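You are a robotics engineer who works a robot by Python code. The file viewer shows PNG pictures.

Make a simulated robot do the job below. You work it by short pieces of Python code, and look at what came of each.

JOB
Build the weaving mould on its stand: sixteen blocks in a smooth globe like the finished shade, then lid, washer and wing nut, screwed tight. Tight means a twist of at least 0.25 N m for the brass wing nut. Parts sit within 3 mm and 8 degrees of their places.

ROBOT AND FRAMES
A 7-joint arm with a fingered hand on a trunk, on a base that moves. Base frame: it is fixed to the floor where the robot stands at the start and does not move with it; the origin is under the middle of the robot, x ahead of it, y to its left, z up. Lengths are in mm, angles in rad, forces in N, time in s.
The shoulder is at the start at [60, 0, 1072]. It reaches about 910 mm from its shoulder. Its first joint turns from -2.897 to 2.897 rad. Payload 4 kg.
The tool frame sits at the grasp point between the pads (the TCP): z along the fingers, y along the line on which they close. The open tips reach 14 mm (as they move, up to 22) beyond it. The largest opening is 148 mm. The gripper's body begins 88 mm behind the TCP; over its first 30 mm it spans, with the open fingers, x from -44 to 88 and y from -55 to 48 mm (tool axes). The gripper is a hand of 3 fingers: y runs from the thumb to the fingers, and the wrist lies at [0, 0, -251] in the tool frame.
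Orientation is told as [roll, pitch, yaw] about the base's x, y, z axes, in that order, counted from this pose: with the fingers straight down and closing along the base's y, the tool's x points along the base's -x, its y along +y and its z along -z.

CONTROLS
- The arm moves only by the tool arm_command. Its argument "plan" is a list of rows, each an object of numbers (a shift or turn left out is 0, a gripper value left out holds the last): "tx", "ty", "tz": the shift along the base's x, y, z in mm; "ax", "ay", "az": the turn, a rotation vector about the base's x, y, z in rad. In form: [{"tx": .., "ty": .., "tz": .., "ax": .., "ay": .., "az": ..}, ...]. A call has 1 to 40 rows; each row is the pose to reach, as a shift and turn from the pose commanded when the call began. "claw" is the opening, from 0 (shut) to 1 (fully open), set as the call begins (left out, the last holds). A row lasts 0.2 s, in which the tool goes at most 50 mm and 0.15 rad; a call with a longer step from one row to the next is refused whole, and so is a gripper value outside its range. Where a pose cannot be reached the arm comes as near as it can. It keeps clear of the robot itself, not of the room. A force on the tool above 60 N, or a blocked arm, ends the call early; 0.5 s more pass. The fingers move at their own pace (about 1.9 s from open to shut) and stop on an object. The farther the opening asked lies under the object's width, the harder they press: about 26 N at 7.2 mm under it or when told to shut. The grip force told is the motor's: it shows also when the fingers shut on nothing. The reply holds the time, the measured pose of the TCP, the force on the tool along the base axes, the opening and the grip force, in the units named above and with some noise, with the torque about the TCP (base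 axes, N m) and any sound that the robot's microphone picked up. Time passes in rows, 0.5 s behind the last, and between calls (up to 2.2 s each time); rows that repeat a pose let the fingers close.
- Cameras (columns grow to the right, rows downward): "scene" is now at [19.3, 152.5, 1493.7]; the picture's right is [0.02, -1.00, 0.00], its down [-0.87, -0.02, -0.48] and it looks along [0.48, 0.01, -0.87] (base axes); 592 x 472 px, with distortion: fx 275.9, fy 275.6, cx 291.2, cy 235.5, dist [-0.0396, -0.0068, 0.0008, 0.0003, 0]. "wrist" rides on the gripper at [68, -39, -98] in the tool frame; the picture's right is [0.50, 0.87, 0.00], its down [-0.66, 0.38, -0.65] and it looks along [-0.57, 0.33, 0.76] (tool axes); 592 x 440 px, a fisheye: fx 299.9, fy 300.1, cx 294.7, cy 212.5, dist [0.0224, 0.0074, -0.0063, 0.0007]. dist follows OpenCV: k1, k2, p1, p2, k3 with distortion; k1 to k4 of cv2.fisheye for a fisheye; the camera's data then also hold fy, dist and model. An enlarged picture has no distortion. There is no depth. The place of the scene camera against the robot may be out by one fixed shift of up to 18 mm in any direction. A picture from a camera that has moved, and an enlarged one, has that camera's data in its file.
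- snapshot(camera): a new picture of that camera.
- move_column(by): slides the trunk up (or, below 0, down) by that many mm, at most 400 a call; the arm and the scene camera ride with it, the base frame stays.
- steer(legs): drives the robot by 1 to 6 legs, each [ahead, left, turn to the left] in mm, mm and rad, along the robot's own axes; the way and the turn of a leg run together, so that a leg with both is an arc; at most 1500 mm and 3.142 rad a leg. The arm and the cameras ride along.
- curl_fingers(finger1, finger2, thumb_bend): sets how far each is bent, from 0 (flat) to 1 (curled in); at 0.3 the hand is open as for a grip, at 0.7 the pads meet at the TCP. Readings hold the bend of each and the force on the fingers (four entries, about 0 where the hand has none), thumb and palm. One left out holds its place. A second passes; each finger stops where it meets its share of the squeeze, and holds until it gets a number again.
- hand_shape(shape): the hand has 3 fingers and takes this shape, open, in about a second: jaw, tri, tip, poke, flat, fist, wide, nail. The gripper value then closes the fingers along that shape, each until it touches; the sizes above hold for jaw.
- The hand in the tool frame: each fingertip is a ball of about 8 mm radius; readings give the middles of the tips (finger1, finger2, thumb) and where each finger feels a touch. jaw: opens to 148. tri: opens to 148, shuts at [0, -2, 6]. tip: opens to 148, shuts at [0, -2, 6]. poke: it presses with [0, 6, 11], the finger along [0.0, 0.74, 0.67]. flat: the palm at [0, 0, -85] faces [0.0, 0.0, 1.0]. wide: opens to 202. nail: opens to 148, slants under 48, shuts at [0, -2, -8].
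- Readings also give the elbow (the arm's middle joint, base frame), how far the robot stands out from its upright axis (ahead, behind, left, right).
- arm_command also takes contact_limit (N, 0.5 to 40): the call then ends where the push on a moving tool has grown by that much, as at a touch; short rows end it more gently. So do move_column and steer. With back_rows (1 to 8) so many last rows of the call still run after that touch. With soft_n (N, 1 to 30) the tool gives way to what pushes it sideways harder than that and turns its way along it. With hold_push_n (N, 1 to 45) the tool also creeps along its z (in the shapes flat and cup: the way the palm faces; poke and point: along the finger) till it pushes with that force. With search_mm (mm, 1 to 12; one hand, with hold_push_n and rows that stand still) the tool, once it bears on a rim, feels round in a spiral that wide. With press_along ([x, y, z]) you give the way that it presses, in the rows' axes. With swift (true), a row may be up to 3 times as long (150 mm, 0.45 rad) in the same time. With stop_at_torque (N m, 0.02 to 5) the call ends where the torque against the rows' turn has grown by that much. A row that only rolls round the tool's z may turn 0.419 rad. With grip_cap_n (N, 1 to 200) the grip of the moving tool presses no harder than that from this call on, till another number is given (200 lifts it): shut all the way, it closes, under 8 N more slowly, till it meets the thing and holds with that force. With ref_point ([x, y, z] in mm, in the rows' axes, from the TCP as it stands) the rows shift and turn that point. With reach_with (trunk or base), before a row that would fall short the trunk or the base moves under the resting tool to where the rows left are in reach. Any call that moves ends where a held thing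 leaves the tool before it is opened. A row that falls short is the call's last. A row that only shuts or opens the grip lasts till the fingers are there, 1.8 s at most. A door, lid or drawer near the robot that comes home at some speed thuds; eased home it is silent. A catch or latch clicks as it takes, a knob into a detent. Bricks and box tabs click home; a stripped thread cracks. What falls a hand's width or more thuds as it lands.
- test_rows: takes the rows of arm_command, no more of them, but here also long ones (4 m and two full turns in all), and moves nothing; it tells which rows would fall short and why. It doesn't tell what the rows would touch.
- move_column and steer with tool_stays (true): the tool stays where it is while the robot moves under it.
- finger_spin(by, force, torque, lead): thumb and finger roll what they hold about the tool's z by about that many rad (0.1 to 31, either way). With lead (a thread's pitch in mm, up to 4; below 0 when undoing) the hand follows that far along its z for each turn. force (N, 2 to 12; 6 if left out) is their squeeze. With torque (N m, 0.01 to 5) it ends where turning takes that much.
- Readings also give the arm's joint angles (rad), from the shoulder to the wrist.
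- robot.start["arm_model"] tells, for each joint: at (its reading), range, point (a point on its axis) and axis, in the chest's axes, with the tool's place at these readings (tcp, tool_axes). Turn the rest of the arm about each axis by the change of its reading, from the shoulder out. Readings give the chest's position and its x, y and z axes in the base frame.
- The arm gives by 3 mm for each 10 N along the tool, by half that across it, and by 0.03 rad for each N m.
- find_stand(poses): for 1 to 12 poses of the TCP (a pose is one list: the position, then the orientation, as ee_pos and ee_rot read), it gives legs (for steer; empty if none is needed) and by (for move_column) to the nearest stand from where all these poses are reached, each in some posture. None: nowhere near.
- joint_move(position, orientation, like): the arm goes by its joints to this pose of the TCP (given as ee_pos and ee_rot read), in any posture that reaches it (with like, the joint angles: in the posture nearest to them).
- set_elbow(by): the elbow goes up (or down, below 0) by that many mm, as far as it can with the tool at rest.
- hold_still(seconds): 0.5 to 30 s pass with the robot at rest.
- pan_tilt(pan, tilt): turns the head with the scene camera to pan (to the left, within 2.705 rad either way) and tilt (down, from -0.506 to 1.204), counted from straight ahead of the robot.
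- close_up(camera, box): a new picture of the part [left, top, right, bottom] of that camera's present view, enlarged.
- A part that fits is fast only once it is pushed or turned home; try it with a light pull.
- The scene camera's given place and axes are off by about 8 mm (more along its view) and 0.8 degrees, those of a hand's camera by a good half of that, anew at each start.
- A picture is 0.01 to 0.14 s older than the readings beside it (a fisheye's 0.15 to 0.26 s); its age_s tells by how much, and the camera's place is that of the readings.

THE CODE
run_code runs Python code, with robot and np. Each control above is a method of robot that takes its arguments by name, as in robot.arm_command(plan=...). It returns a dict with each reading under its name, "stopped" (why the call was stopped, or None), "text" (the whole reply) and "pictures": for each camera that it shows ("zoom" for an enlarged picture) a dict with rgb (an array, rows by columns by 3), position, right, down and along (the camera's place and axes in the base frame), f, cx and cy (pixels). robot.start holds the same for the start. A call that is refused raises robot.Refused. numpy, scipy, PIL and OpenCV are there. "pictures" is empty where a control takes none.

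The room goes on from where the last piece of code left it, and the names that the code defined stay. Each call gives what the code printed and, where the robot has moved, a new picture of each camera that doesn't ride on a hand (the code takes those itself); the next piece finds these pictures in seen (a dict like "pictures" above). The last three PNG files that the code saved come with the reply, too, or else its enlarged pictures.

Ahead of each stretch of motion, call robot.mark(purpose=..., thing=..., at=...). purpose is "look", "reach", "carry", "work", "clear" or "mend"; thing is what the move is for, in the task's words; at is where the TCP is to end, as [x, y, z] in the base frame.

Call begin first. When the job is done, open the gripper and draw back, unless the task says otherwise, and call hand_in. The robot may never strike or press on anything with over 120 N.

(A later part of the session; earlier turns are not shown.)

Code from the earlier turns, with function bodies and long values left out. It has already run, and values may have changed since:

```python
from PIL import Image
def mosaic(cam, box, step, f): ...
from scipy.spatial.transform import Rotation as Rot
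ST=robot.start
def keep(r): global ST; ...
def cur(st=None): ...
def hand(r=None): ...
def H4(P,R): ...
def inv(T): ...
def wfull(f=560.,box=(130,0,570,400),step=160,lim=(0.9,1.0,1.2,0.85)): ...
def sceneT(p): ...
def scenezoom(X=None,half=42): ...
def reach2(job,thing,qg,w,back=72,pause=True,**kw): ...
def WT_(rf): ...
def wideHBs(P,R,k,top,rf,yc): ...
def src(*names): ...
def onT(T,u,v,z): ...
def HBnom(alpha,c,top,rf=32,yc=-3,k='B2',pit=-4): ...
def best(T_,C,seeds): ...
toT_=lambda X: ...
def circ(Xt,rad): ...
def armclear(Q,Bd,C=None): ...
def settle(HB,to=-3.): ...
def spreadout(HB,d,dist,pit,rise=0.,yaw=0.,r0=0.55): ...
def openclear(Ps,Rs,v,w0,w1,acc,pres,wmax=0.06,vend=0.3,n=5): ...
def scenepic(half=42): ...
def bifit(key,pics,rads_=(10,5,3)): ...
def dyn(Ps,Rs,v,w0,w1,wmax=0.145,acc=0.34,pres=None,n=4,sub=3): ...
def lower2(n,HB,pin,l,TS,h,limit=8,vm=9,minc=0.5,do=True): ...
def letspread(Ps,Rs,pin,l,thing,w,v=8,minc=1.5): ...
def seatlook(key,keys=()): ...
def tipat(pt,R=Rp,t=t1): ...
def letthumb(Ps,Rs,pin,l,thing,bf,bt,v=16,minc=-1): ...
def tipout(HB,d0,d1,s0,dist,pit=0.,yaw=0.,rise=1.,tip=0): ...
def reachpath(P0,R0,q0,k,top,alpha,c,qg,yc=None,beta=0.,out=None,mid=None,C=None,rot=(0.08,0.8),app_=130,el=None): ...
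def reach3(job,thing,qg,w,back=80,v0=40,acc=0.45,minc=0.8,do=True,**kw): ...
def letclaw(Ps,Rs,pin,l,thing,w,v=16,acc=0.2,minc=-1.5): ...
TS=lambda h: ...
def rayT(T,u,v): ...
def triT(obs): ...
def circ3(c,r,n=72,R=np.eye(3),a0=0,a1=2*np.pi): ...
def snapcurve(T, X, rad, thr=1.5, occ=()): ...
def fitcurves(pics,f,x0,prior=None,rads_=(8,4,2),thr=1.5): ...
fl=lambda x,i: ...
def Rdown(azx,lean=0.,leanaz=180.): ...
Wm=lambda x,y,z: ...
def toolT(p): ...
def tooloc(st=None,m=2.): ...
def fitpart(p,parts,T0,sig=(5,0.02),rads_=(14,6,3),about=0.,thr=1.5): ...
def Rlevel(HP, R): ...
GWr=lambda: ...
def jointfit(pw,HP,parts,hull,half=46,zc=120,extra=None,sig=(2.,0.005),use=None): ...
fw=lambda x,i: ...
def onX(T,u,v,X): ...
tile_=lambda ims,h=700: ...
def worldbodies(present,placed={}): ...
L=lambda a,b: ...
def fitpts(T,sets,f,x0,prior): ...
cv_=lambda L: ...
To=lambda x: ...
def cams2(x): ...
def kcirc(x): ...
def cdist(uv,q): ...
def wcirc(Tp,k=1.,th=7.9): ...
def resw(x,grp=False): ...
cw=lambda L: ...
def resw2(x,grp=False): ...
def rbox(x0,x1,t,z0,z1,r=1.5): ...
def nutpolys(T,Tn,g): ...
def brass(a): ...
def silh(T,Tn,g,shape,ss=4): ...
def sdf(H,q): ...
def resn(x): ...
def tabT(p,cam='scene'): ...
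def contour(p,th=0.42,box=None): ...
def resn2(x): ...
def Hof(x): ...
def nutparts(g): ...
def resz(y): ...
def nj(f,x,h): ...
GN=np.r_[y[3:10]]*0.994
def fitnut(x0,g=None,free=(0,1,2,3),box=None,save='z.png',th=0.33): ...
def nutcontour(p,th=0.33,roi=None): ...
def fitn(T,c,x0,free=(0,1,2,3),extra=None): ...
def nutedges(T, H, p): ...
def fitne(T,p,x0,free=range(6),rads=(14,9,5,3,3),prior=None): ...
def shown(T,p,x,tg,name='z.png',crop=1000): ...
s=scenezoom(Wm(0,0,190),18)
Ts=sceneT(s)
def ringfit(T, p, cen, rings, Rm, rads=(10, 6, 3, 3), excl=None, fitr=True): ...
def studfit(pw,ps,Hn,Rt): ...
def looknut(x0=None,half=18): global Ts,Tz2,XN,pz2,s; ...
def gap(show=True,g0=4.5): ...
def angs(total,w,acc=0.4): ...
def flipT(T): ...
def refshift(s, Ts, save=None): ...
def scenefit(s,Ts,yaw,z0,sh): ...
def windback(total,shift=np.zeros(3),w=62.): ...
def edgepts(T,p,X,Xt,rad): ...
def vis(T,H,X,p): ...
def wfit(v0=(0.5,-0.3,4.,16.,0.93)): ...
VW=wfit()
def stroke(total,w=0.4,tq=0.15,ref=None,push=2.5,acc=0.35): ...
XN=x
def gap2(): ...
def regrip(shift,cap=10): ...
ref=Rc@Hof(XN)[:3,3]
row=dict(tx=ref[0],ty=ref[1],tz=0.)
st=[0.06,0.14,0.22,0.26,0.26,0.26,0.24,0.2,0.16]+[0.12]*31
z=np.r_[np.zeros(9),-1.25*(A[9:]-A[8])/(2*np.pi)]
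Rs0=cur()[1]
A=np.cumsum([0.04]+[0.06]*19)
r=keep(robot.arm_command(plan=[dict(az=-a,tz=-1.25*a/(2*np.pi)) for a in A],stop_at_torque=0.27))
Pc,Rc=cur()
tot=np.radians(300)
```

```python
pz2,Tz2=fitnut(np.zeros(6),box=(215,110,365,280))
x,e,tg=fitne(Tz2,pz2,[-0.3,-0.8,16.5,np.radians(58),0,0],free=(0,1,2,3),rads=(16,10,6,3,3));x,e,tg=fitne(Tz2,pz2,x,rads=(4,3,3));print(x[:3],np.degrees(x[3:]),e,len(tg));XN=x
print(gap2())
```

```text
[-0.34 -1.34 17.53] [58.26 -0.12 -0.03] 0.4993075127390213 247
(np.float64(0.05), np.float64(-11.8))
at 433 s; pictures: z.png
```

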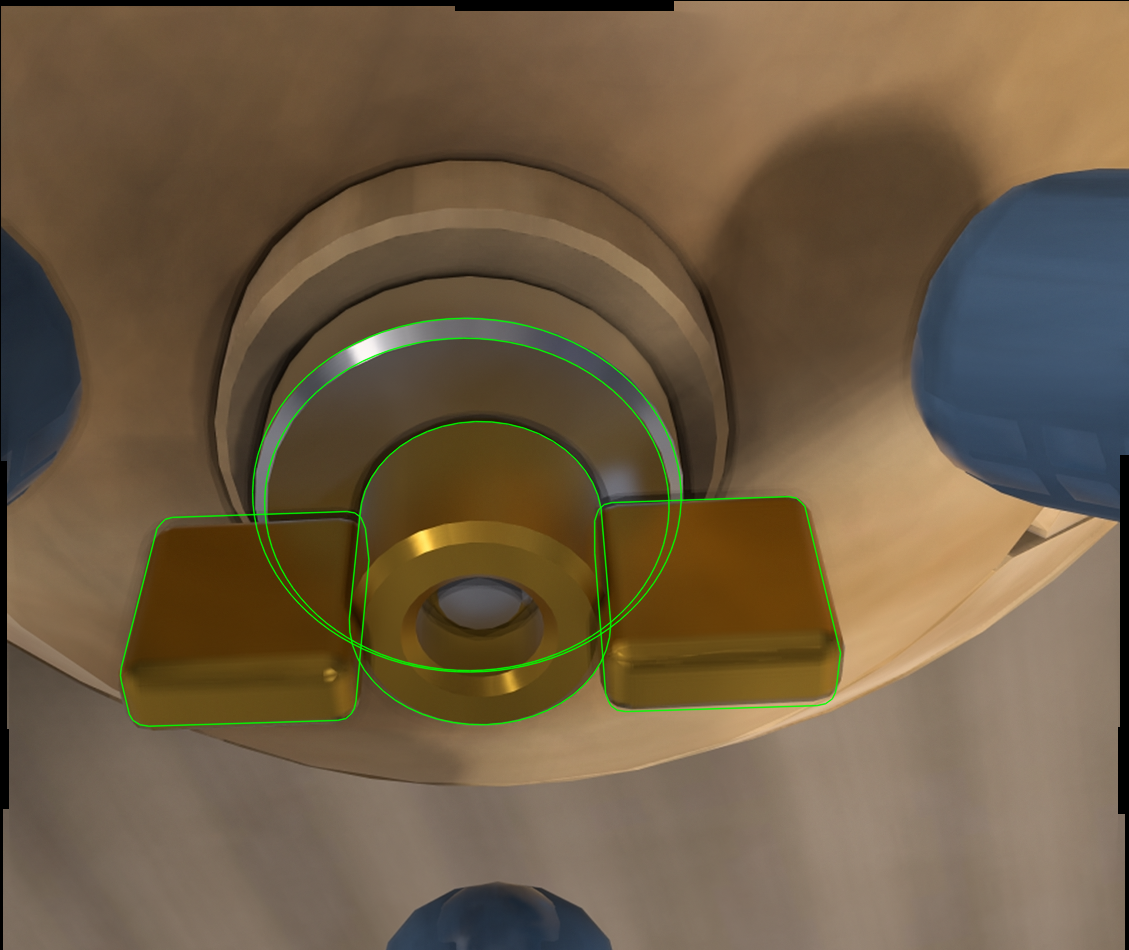

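```python
Pc,Rc=cur();ref=Rc@Hof(XN)[:3,3]
robot.mark(purpose='work',thing='wing nut',at=list(Pc+[ref[0],ref[1],-0.6]))
row=dict(tx=ref[0],ty=ref[1],tz=-0.6,az=np.radians(1.7))
r=keep(robot.arm_command(plan=[row]*7,claw=0,grip_cap_n=18));print(r['stopped'],r['time_s'],r['wrist_force'],r['moment']);hand()
A=np.cumsum([0.04,0.07]+[0.09]*38);Rs0=cur()[1]
r=keep(robot.arm_command(plan=[dict(az=-a,tz=-1.0*a/(2*np.pi)) for a in A],stop_at_torque=0.27));print(r['text'])
print('turned',np.degrees(-Rot.from_matrix(cur()[1]@Rs0.T).as_rotvec()[2])%360)
def looknut(x0=None,half=18):
    global pz2,Tz2,s,Ts,XN
    pz2,Tz2=fitnut(np.zeros(6),box=(215,110,365,280))
    x,e,tg=fitne(Tz2,pz2,XN if x0 is None else x0,free=(0,1,2,3),rads=(20,14,8,4,3));x,e,tg=fitne(Tz2,pz2,x,rads=(4,3,3));print('nut in tool',x[:3],np.degrees(x[3:]),round(e,2),len(tg));XN=x;shown(Tz2,pz2,x,tg,crop=1000)
    s=scenezoom(Wm(0,0,182),half);Ts=sceneT(s);Image.fromarray(s['rgb']).resize((1184,952),Image.BICUBIC).save('s.png')
looknut(np.r_[-0.8,0.5,16.5,np.radians(56),0,0]);print(gap2())
```

```text
None 435.2 [1.6, -3.7, 1.3] [0.0, -0.05, -0.07]
{'width': 20.1, 'grip_force': 0.1, 'bend': [0.63, 0.62, 0.66], 'finger forces': [0.1, 0.0, 0.1, 0.0, 2.8, 0.0], 'fingertips': [[17.8, 10.6, 6.2], [-18.8, 10.6, 6.1], [0.4, -17.1, 7.0]], 'touch': [None, None, [-5.1, -13.8, 6.8]]}
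time_s: 447.9
ee_pos: [591.7, 78.7, 946.6]
ee_rot: [-0.008, 0.003, -2.328]
wrist_force: [-2.3, 2.5, 0.5]
moment: [0.05, -0.02, 0.13]
width: 10.8
grip_force: 18.2
shape: jaw
bend: [0.68, 0.67, 0.69]
finger forces: [21.9, 21.1, 0.0, 0.0, 10.7, 0.1]
fingertips: [[12.6, 4.5, 5.7], [-12.0, 7.9, 4.8], [0.4, -8.3, 5.7]]
touch: [[10.2, 7.1, 10.0], [-8.5, 5.3, 5.1], [1.3, -3.4, 6.1]]
joint angles: [-1.248, 0.497, -0.691, 1.817, 0.389, 0.962, 1.421]
elbow: [380.3, -112.4, 1353.7]
joints allow a turn about the tool's z of: [2.094, -5.585]
trunk travel left (down, up): [-506.0, 84.0]
robot x, y, heading: [287.2, -310.9, 0.274]
stands out: [460.0, 345.0, 389.0, 314.0]
chest position: [287.3, -310.3, 1070.9]
chest axes: [[0.9629, 0.2697, 0.0002], [-0.2697, 0.9629, -0.0005], [-0.0003, 0.0005, 1.0]]
head pan, tilt: [0.019, 1.065]
stopped in row 40: the torque grew by the amount asked; the commanded pose is now the measured one
turned 196.7536773211569
nut in tool [ 0.01  1.21 17.58] [50.4  -1.12  1.9 ] 1.26 52
(np.float64(0.9), np.float64(160.5))
at 448 s; pictures: scene, s.png, z.png
```

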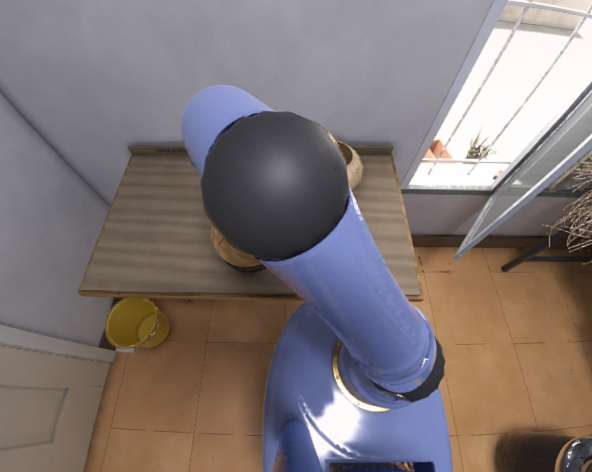

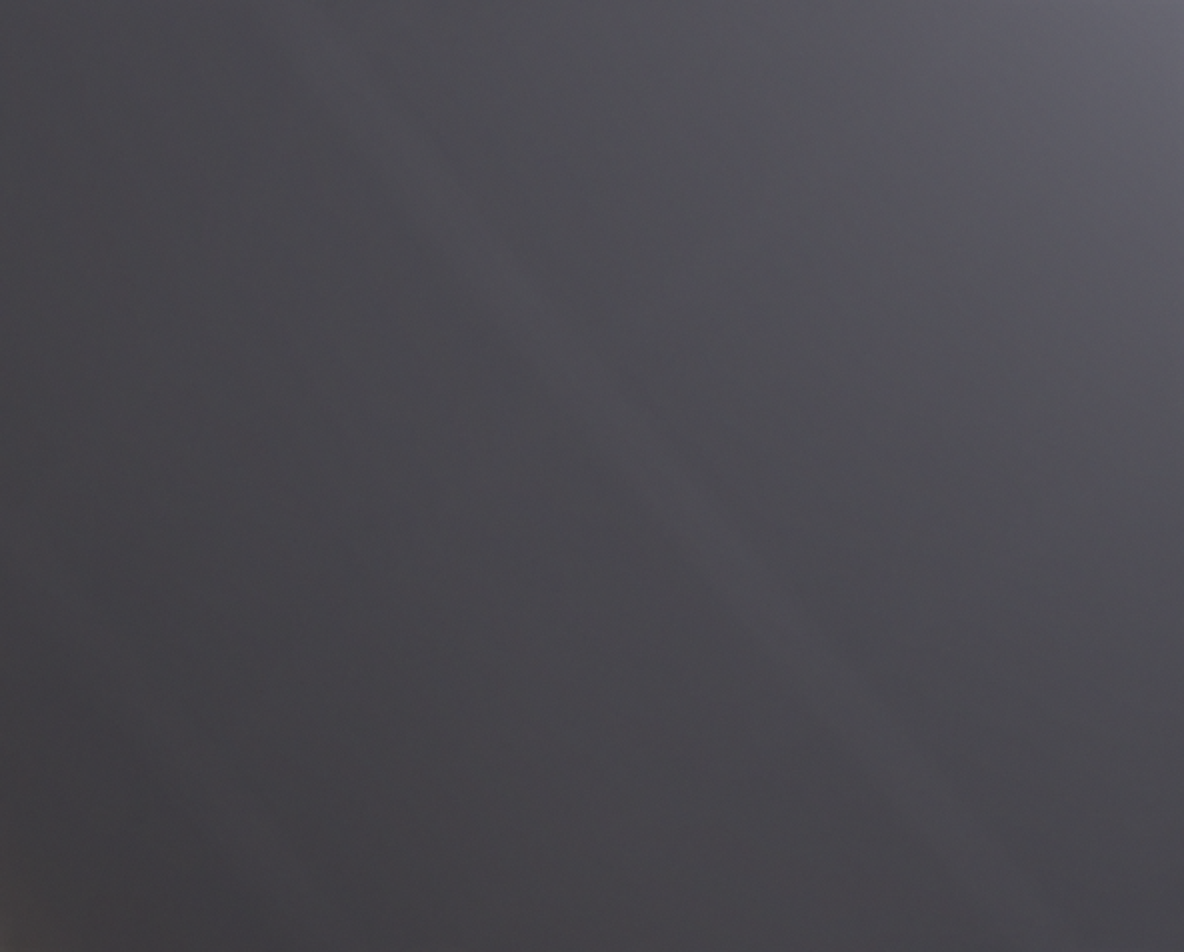

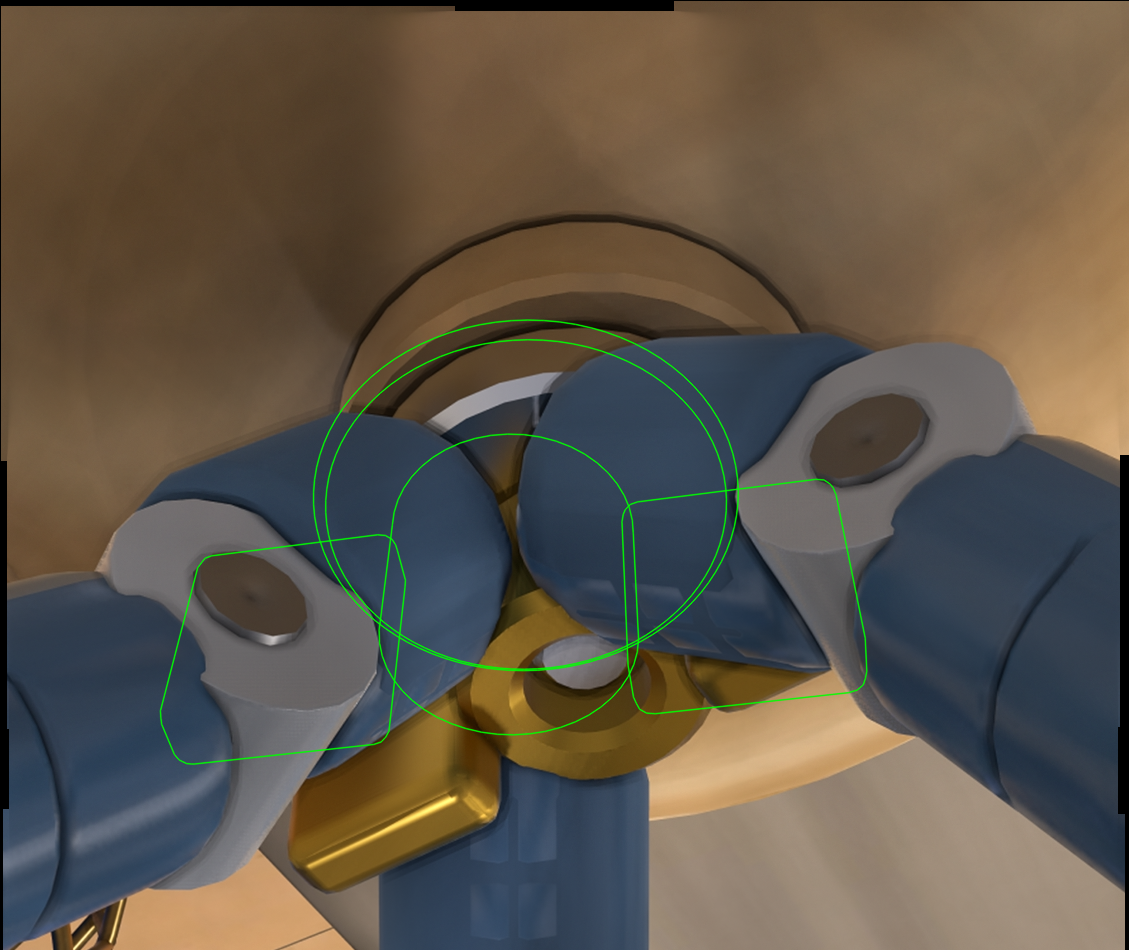

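```python
p=wfull(640.,box=(90,0,560,400),lim=(1.0,1.0,1.15,0.85));Image.fromarray(p['rgb']).save('w.png')
best=[]
for z0 in(13.,15.):
  for yw in(28,34,40):
    top=onT(Tz2,587,693,z0-GN[1])
    x,e,tg=fitne(Tz2,pz2,[top[0],top[1],z0,np.radians(yw),0,0],free=(0,1,2,3),rads=(12,8,4,3,3));best.append((e/len(tg),x,tg));print(x[:3],np.degrees(x[3]),e,len(tg))
_,x,tg=min(best,key=lambda b:b[0]);XN=x;print(gap2())
Image.fromarray(np.clip((np.array(Image.open('z.png'))/255.)**0.7*255,0,255).astype(np.uint8)).save('z.png')
```

```text
[ 0.62  6.57 14.98] 27.525641703564755 0.4924943284968575 95
[ 0.68  6.53 14.93] 27.683898744542365 0.48377831533090776 100
[ 0.67  6.54 14.92] 41.973024125511316 0.49667014583605246 92
[ 0.59  6.59 15.02] 27.56362820816413 0.47703383326860294 95
[ 0.68  6.52 14.93] 27.97508481352401 0.48135705866002104 103
[ 0.67  6.53 14.91] 41.95172132074104 0.49378705368443376 92
(np.float64(0.7), np.float64(-177.1))
at 448 s; pictures: w.png, z.png
```

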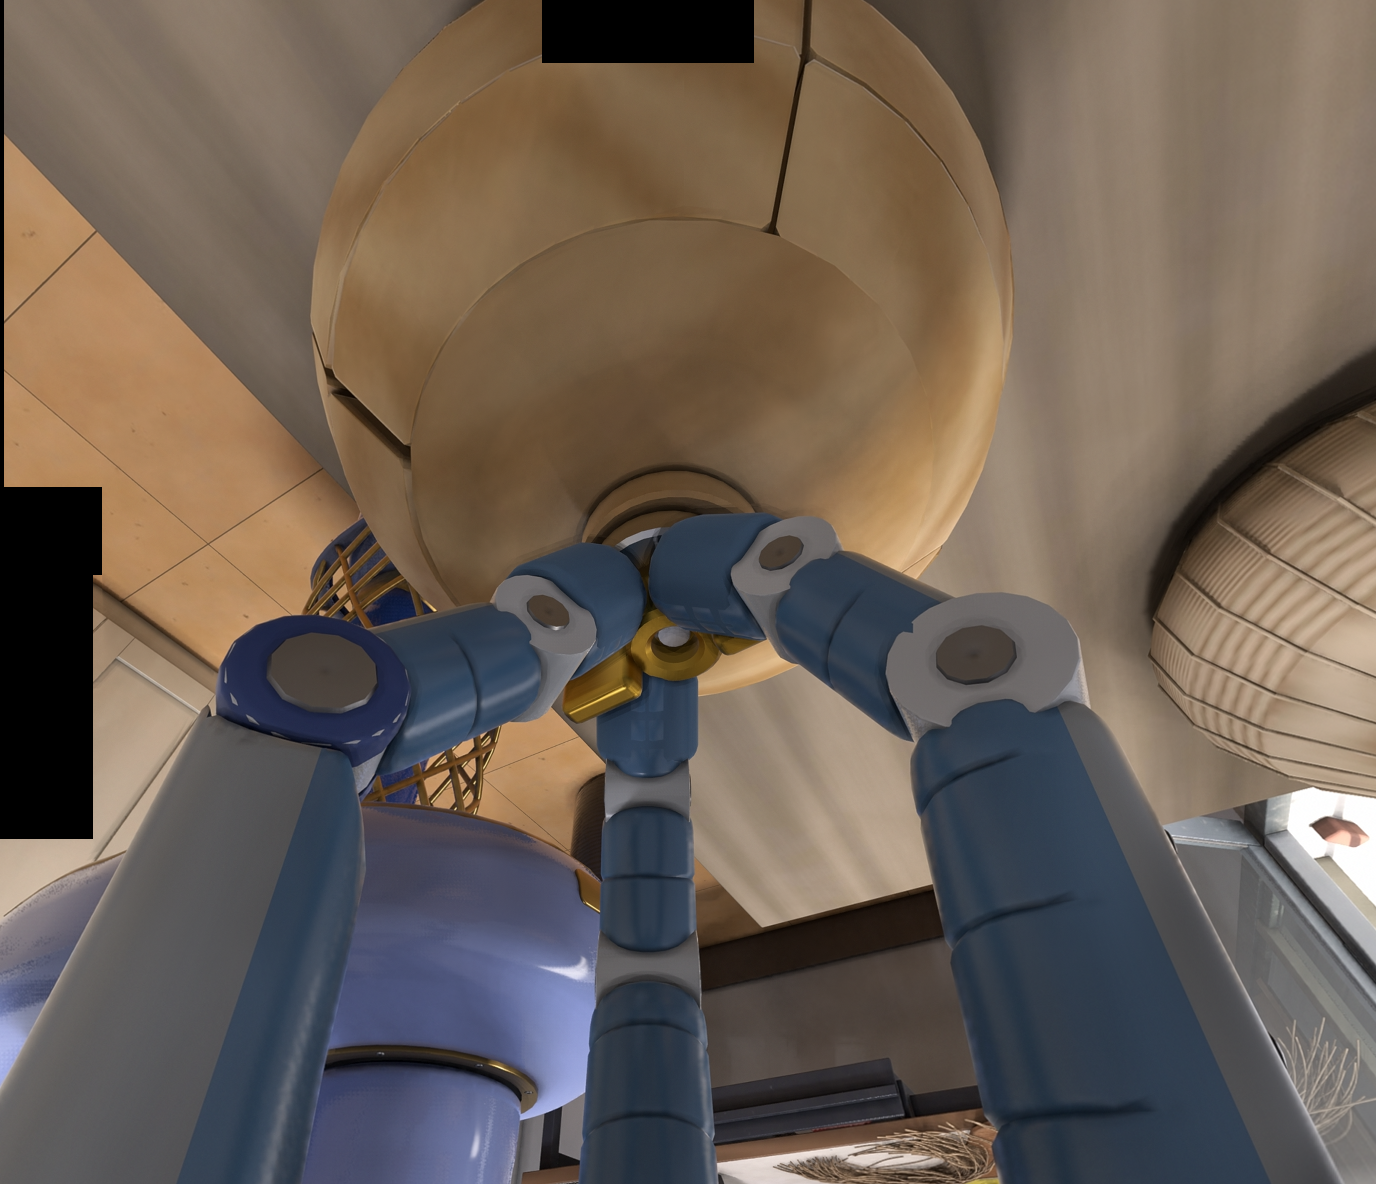

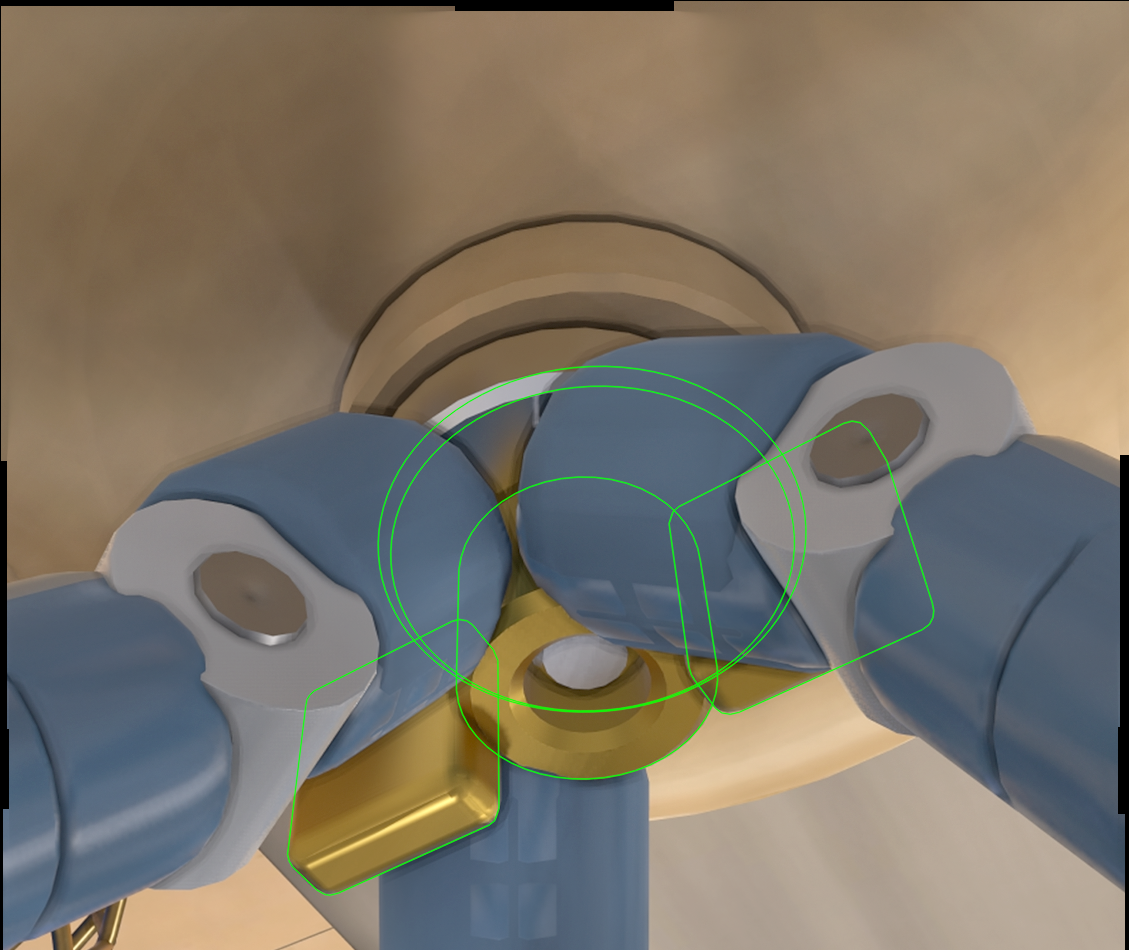

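```python
def axis_torque(r=None):
    r=r or ST;P,R=cur(r);ref=R@Hof(XN)[:3,3]/1000
    return round(float(r['moment'][2]-np.cross(ref,r['wrist_force'])[2]),3)
print('before',axis_torque())
Pc,Rc=cur();ref=Rc@np.r_[XN[:2],6.];Rs0=Rc
robot.mark(purpose='work',thing='wing nut',at=list(Pc))
A=np.cumsum([0.02]+[0.04]*12)
r=keep(robot.arm_command(plan=[dict(az=-a) for a in A],ref_point=[float(v) for v in ref],claw=0,grip_cap_n=200,stop_at_torque=0.24));print(r['text'])
tr=np.degrees(-Rot.from_matrix(cur()[1]@Rs0.T).as_rotvec()[2]);print('turned',tr)
looknut(XN-[0,0,0,np.radians(tr*0.5),0,0]);print(gap2(),axis_torque())
```

```text
before 0.126
time_s: 452.1
ee_pos: [594.1, 80.8, 946.2]
ee_rot: [-0.012, 0.003, -2.686]
wrist_force: [-0.7, 1.7, 1.3]
moment: [0.02, -0.05, 0.3]
width: 9.1
grip_force: 25.5
shape: jaw
bend: [0.68, 0.67, 0.69]
finger forces: [156.4, 33.7, 0.0, 0.0, 17.7, 0.0]
fingertips: [[11.8, 2.5, 4.7], [-12.0, 9.3, 3.6], [0.1, -6.3, 5.1]]
touch: [[9.7, 7.0, 13.2], [-9.6, 6.3, 4.6], [0.4, -3.4, 7.0]]
joint angles: [-1.293, 0.522, -0.761, 1.812, 0.442, 0.972, 1.737]
elbow: [371.0, -102.9, 1350.7]
joints allow a turn about the tool's z of: [1.745, -5.934]
trunk travel left (down, up): [-506.0, 84.0]
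robot x, y, heading: [287.2, -310.9, 0.276]
stands out: [486.0, 345.0, 367.0, 314.0]
chest position: [287.5, -310.3, 1070.9]
chest axes: [[0.9629, 0.2699, 0.0], [-0.2699, 0.9629, -0.0004], [-0.0001, 0.0004, 1.0]]
head pan, tilt: [0.019, 1.065]
stopped in row 11: the torque grew by the amount asked; the commanded pose is now the measured one
turned 20.51117405105059
nut in tool [ 0.84  7.34 14.39] [16.92 -0.15 -0.93] 0.45 77
(np.float64(5.35), np.float64(173.5)) 0.298
at 452 s; pictures: scene, s.png, z.png
```

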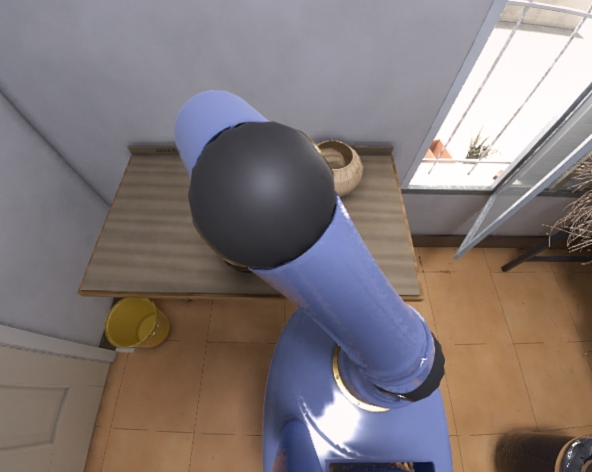

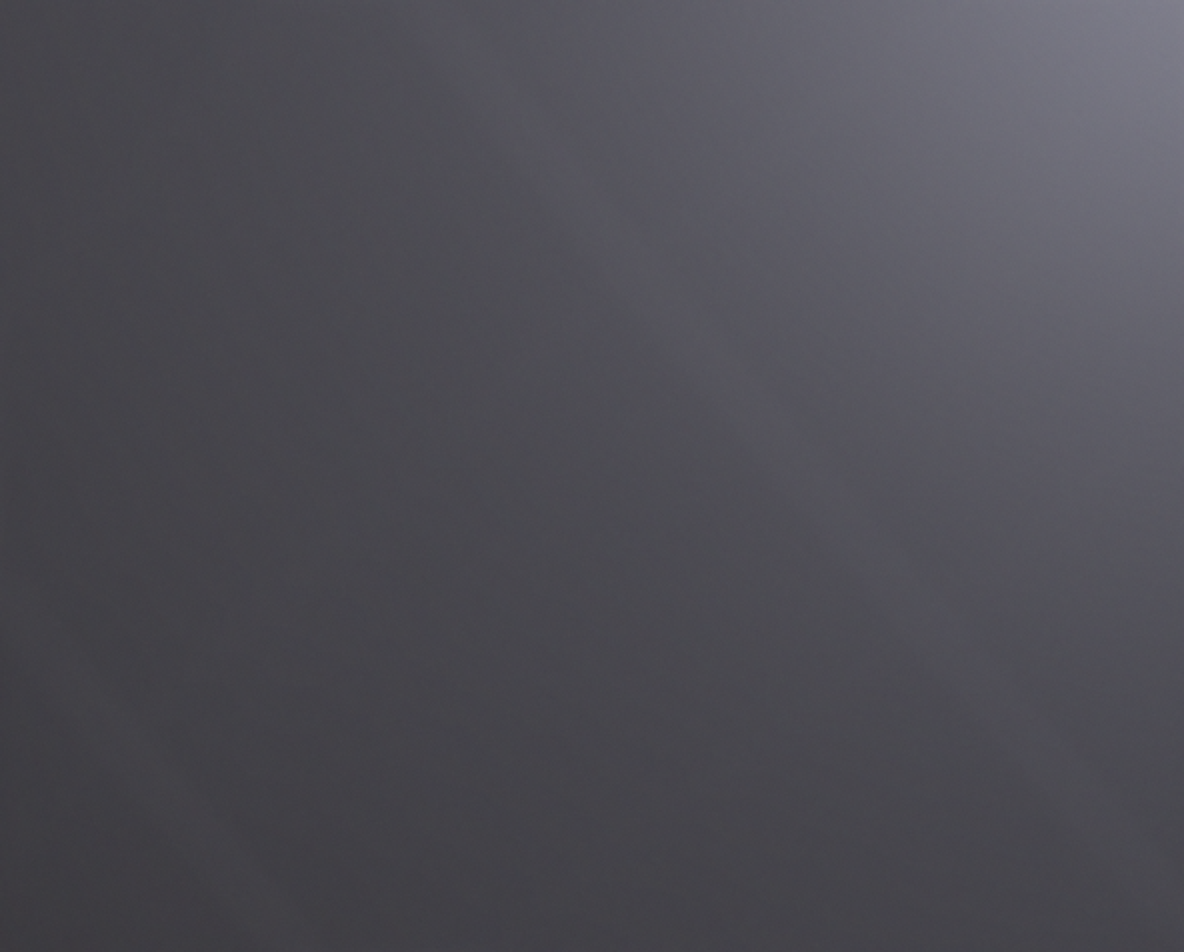

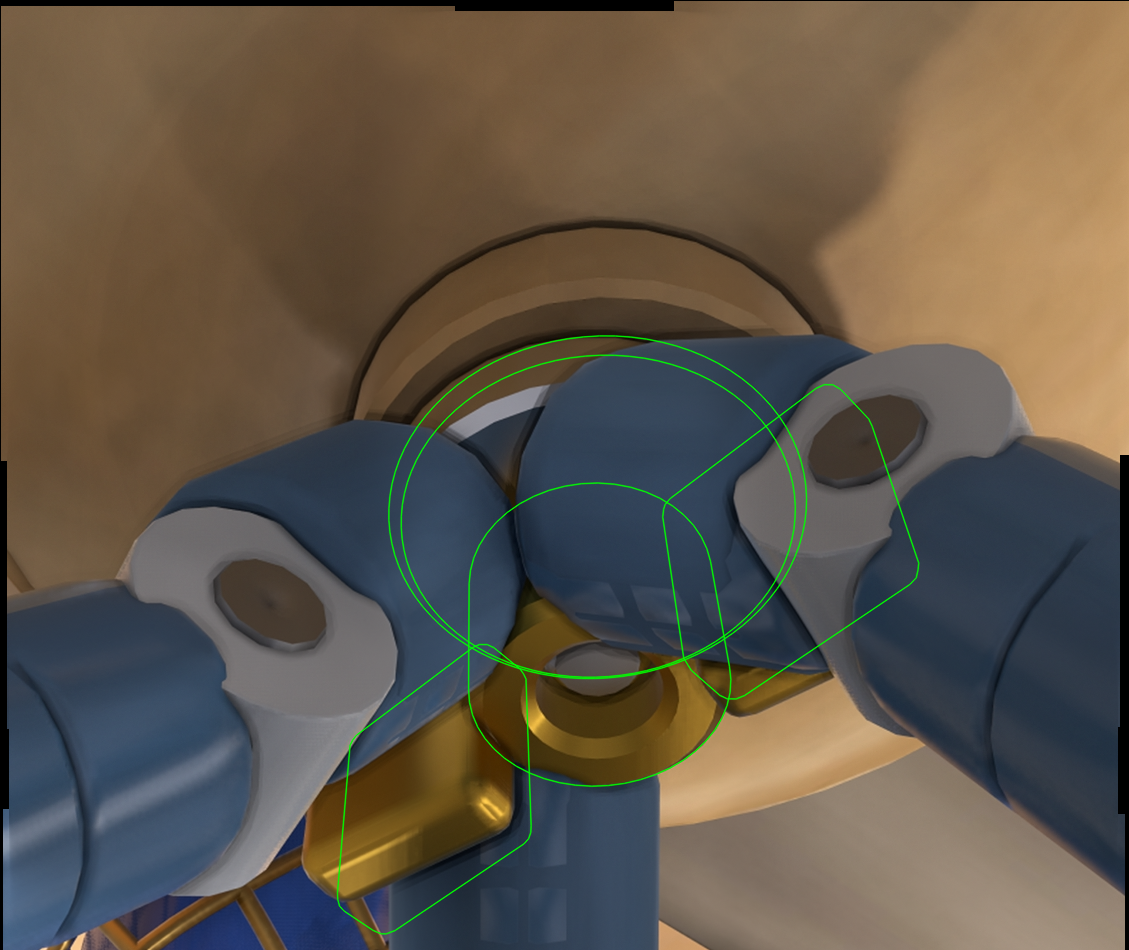

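```python
robot.mark(purpose='mend',thing='wing nut',at=list(cur()[0]+[0,0,1.5]))
r=keep(robot.arm_command(plan=[dict(tz=0.5),dict(tz=1.0),dict(tz=1.5),dict(tz=1.5)],claw=62/148));print(r['text'])
looknut(np.r_[0.8,7,16,np.radians(27),0,0]);print(gap2())
```

```text
time_s: 454.6
ee_pos: [594.1, 79.2, 947.4]
ee_rot: [-0.008, 0.003, -2.701]
wrist_force: [1.7, -4.3, 0.4]
moment: [0.0, -0.01, -0.21]
width: 62.7
grip_force: 0.2
shape: jaw
bend: [0.52, 0.53, 0.54]
finger forces: [3.9, 0.0, 0.1, 0.0, 0.1, 0.1]
fingertips: [[34.5, 24.2, 6.0], [-34.6, 18.9, 6.4], [0.4, -38.9, 6.0]]
touch: [[43.4, 19.9, -1.1], -, -]
joint angles: [-1.299, 0.52, -0.768, 1.81, 0.438, 0.981, 1.751]
elbow: [370.3, -103.2, 1349.3]
joints allow a turn about the tool's z of: [1.745, -5.934]
trunk travel left (down, up): [-506.0, 84.0]
robot x, y, heading: [287.2, -310.9, 0.274]
stands out: [487.0, 345.0, 368.0, 314.0]
chest position: [287.6, -310.9, 1070.8]
chest axes: [[0.9629, 0.2697, 0.0001], [-0.2697, 0.9629, 0.0002], [0.0, -0.0002, 1.0]]
head pan, tilt: [0.019, 1.065]
nut in tool [ 1.42  5.95 14.7 ] [29.15  0.7  -0.92] 0.73 41
(np.float64(4.75), np.float64(160.4))
at 455 s; pictures: scene, s.png, z.png
```

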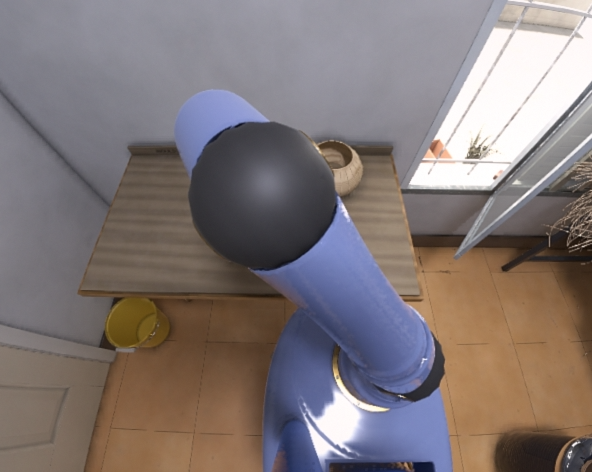

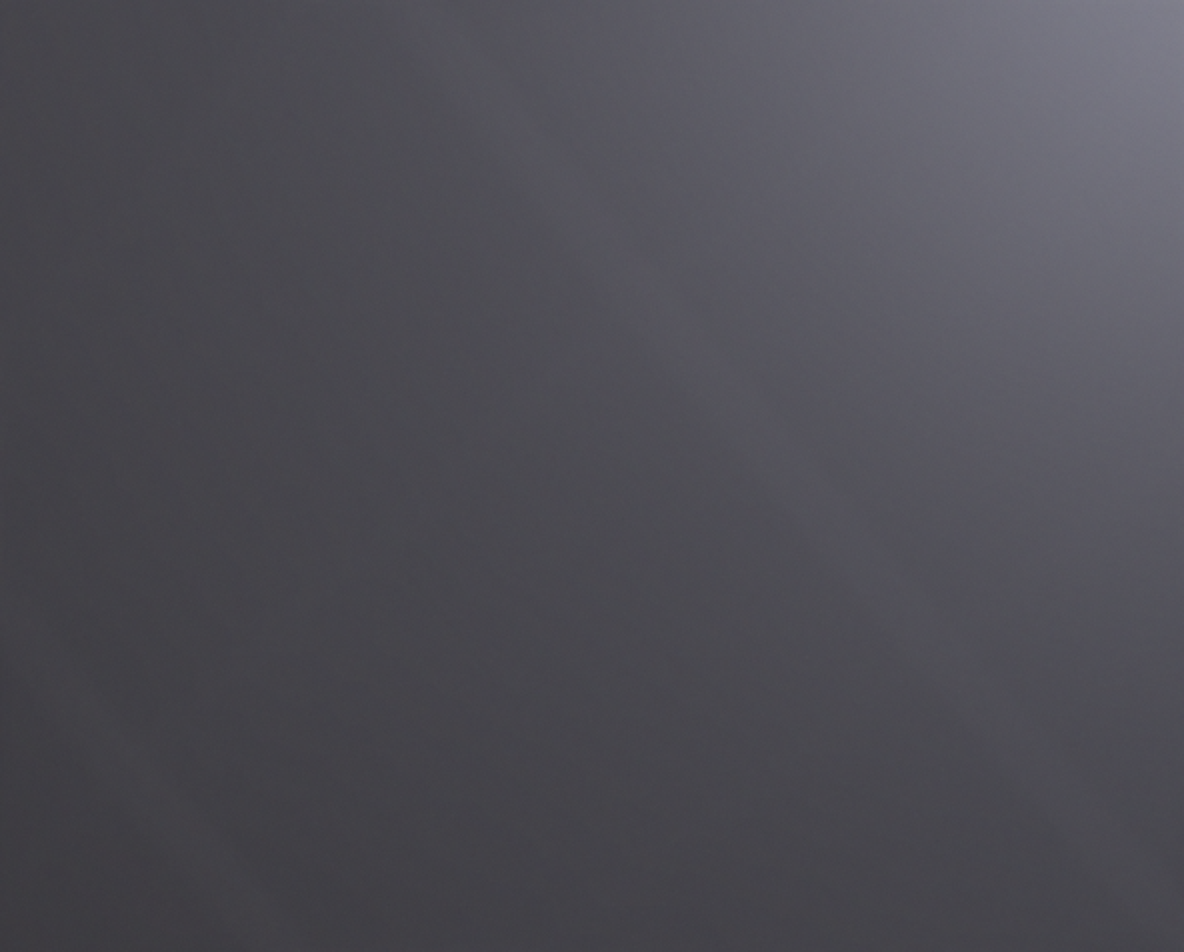

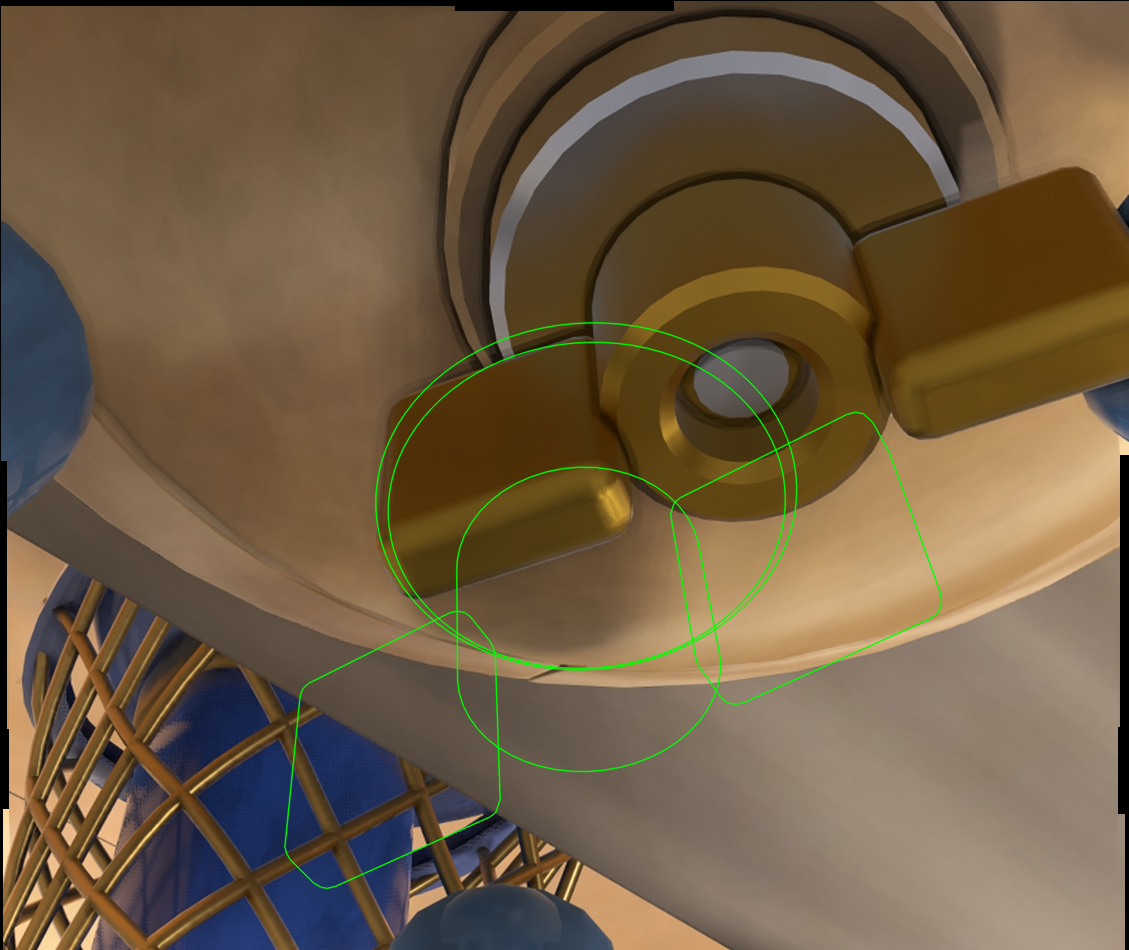

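```python
p=wfull(640.,box=(60,0,590,420),lim=(1.15,1.2,1.3,0.9));Image.fromarray(p['rgb']).save('w.png');PWM=p
s=mosaic('scene',(190,180,330,300),70,2200.);Image.fromarray(s['rgb']).save('s.png')
top=onT(Tz2,745,402,16-GN[1])
x,e,tg=fitne(Tz2,pz2,[top[0],top[1],16,np.radians(36),0,0],free=(0,1,2,3),rads=(20,12,8,4,3,3));x,e,tg=fitne(Tz2,pz2,x,rads=(8,5,3,3));print(x[:3],np.degrees(x[3:]),e,len(tg));XN=x;shown(Tz2,pz2,x,tg)
print((inv(GWr())@H4(*cur())@Hof(XN)).round(3))
```

```text
[23.85  4.09 16.81] [39.27 -0.7  -0.38] 0.4658521069119781 236
[[ -0.87  -0.5    0.    22.79]
 [  0.5   -0.87   0.01   4.11]
 [  0.     0.01   1.   169.65]
 [  0.     0.     0.     1.  ]]
at 455 s; pictures: w.png, s.png, z.png
```

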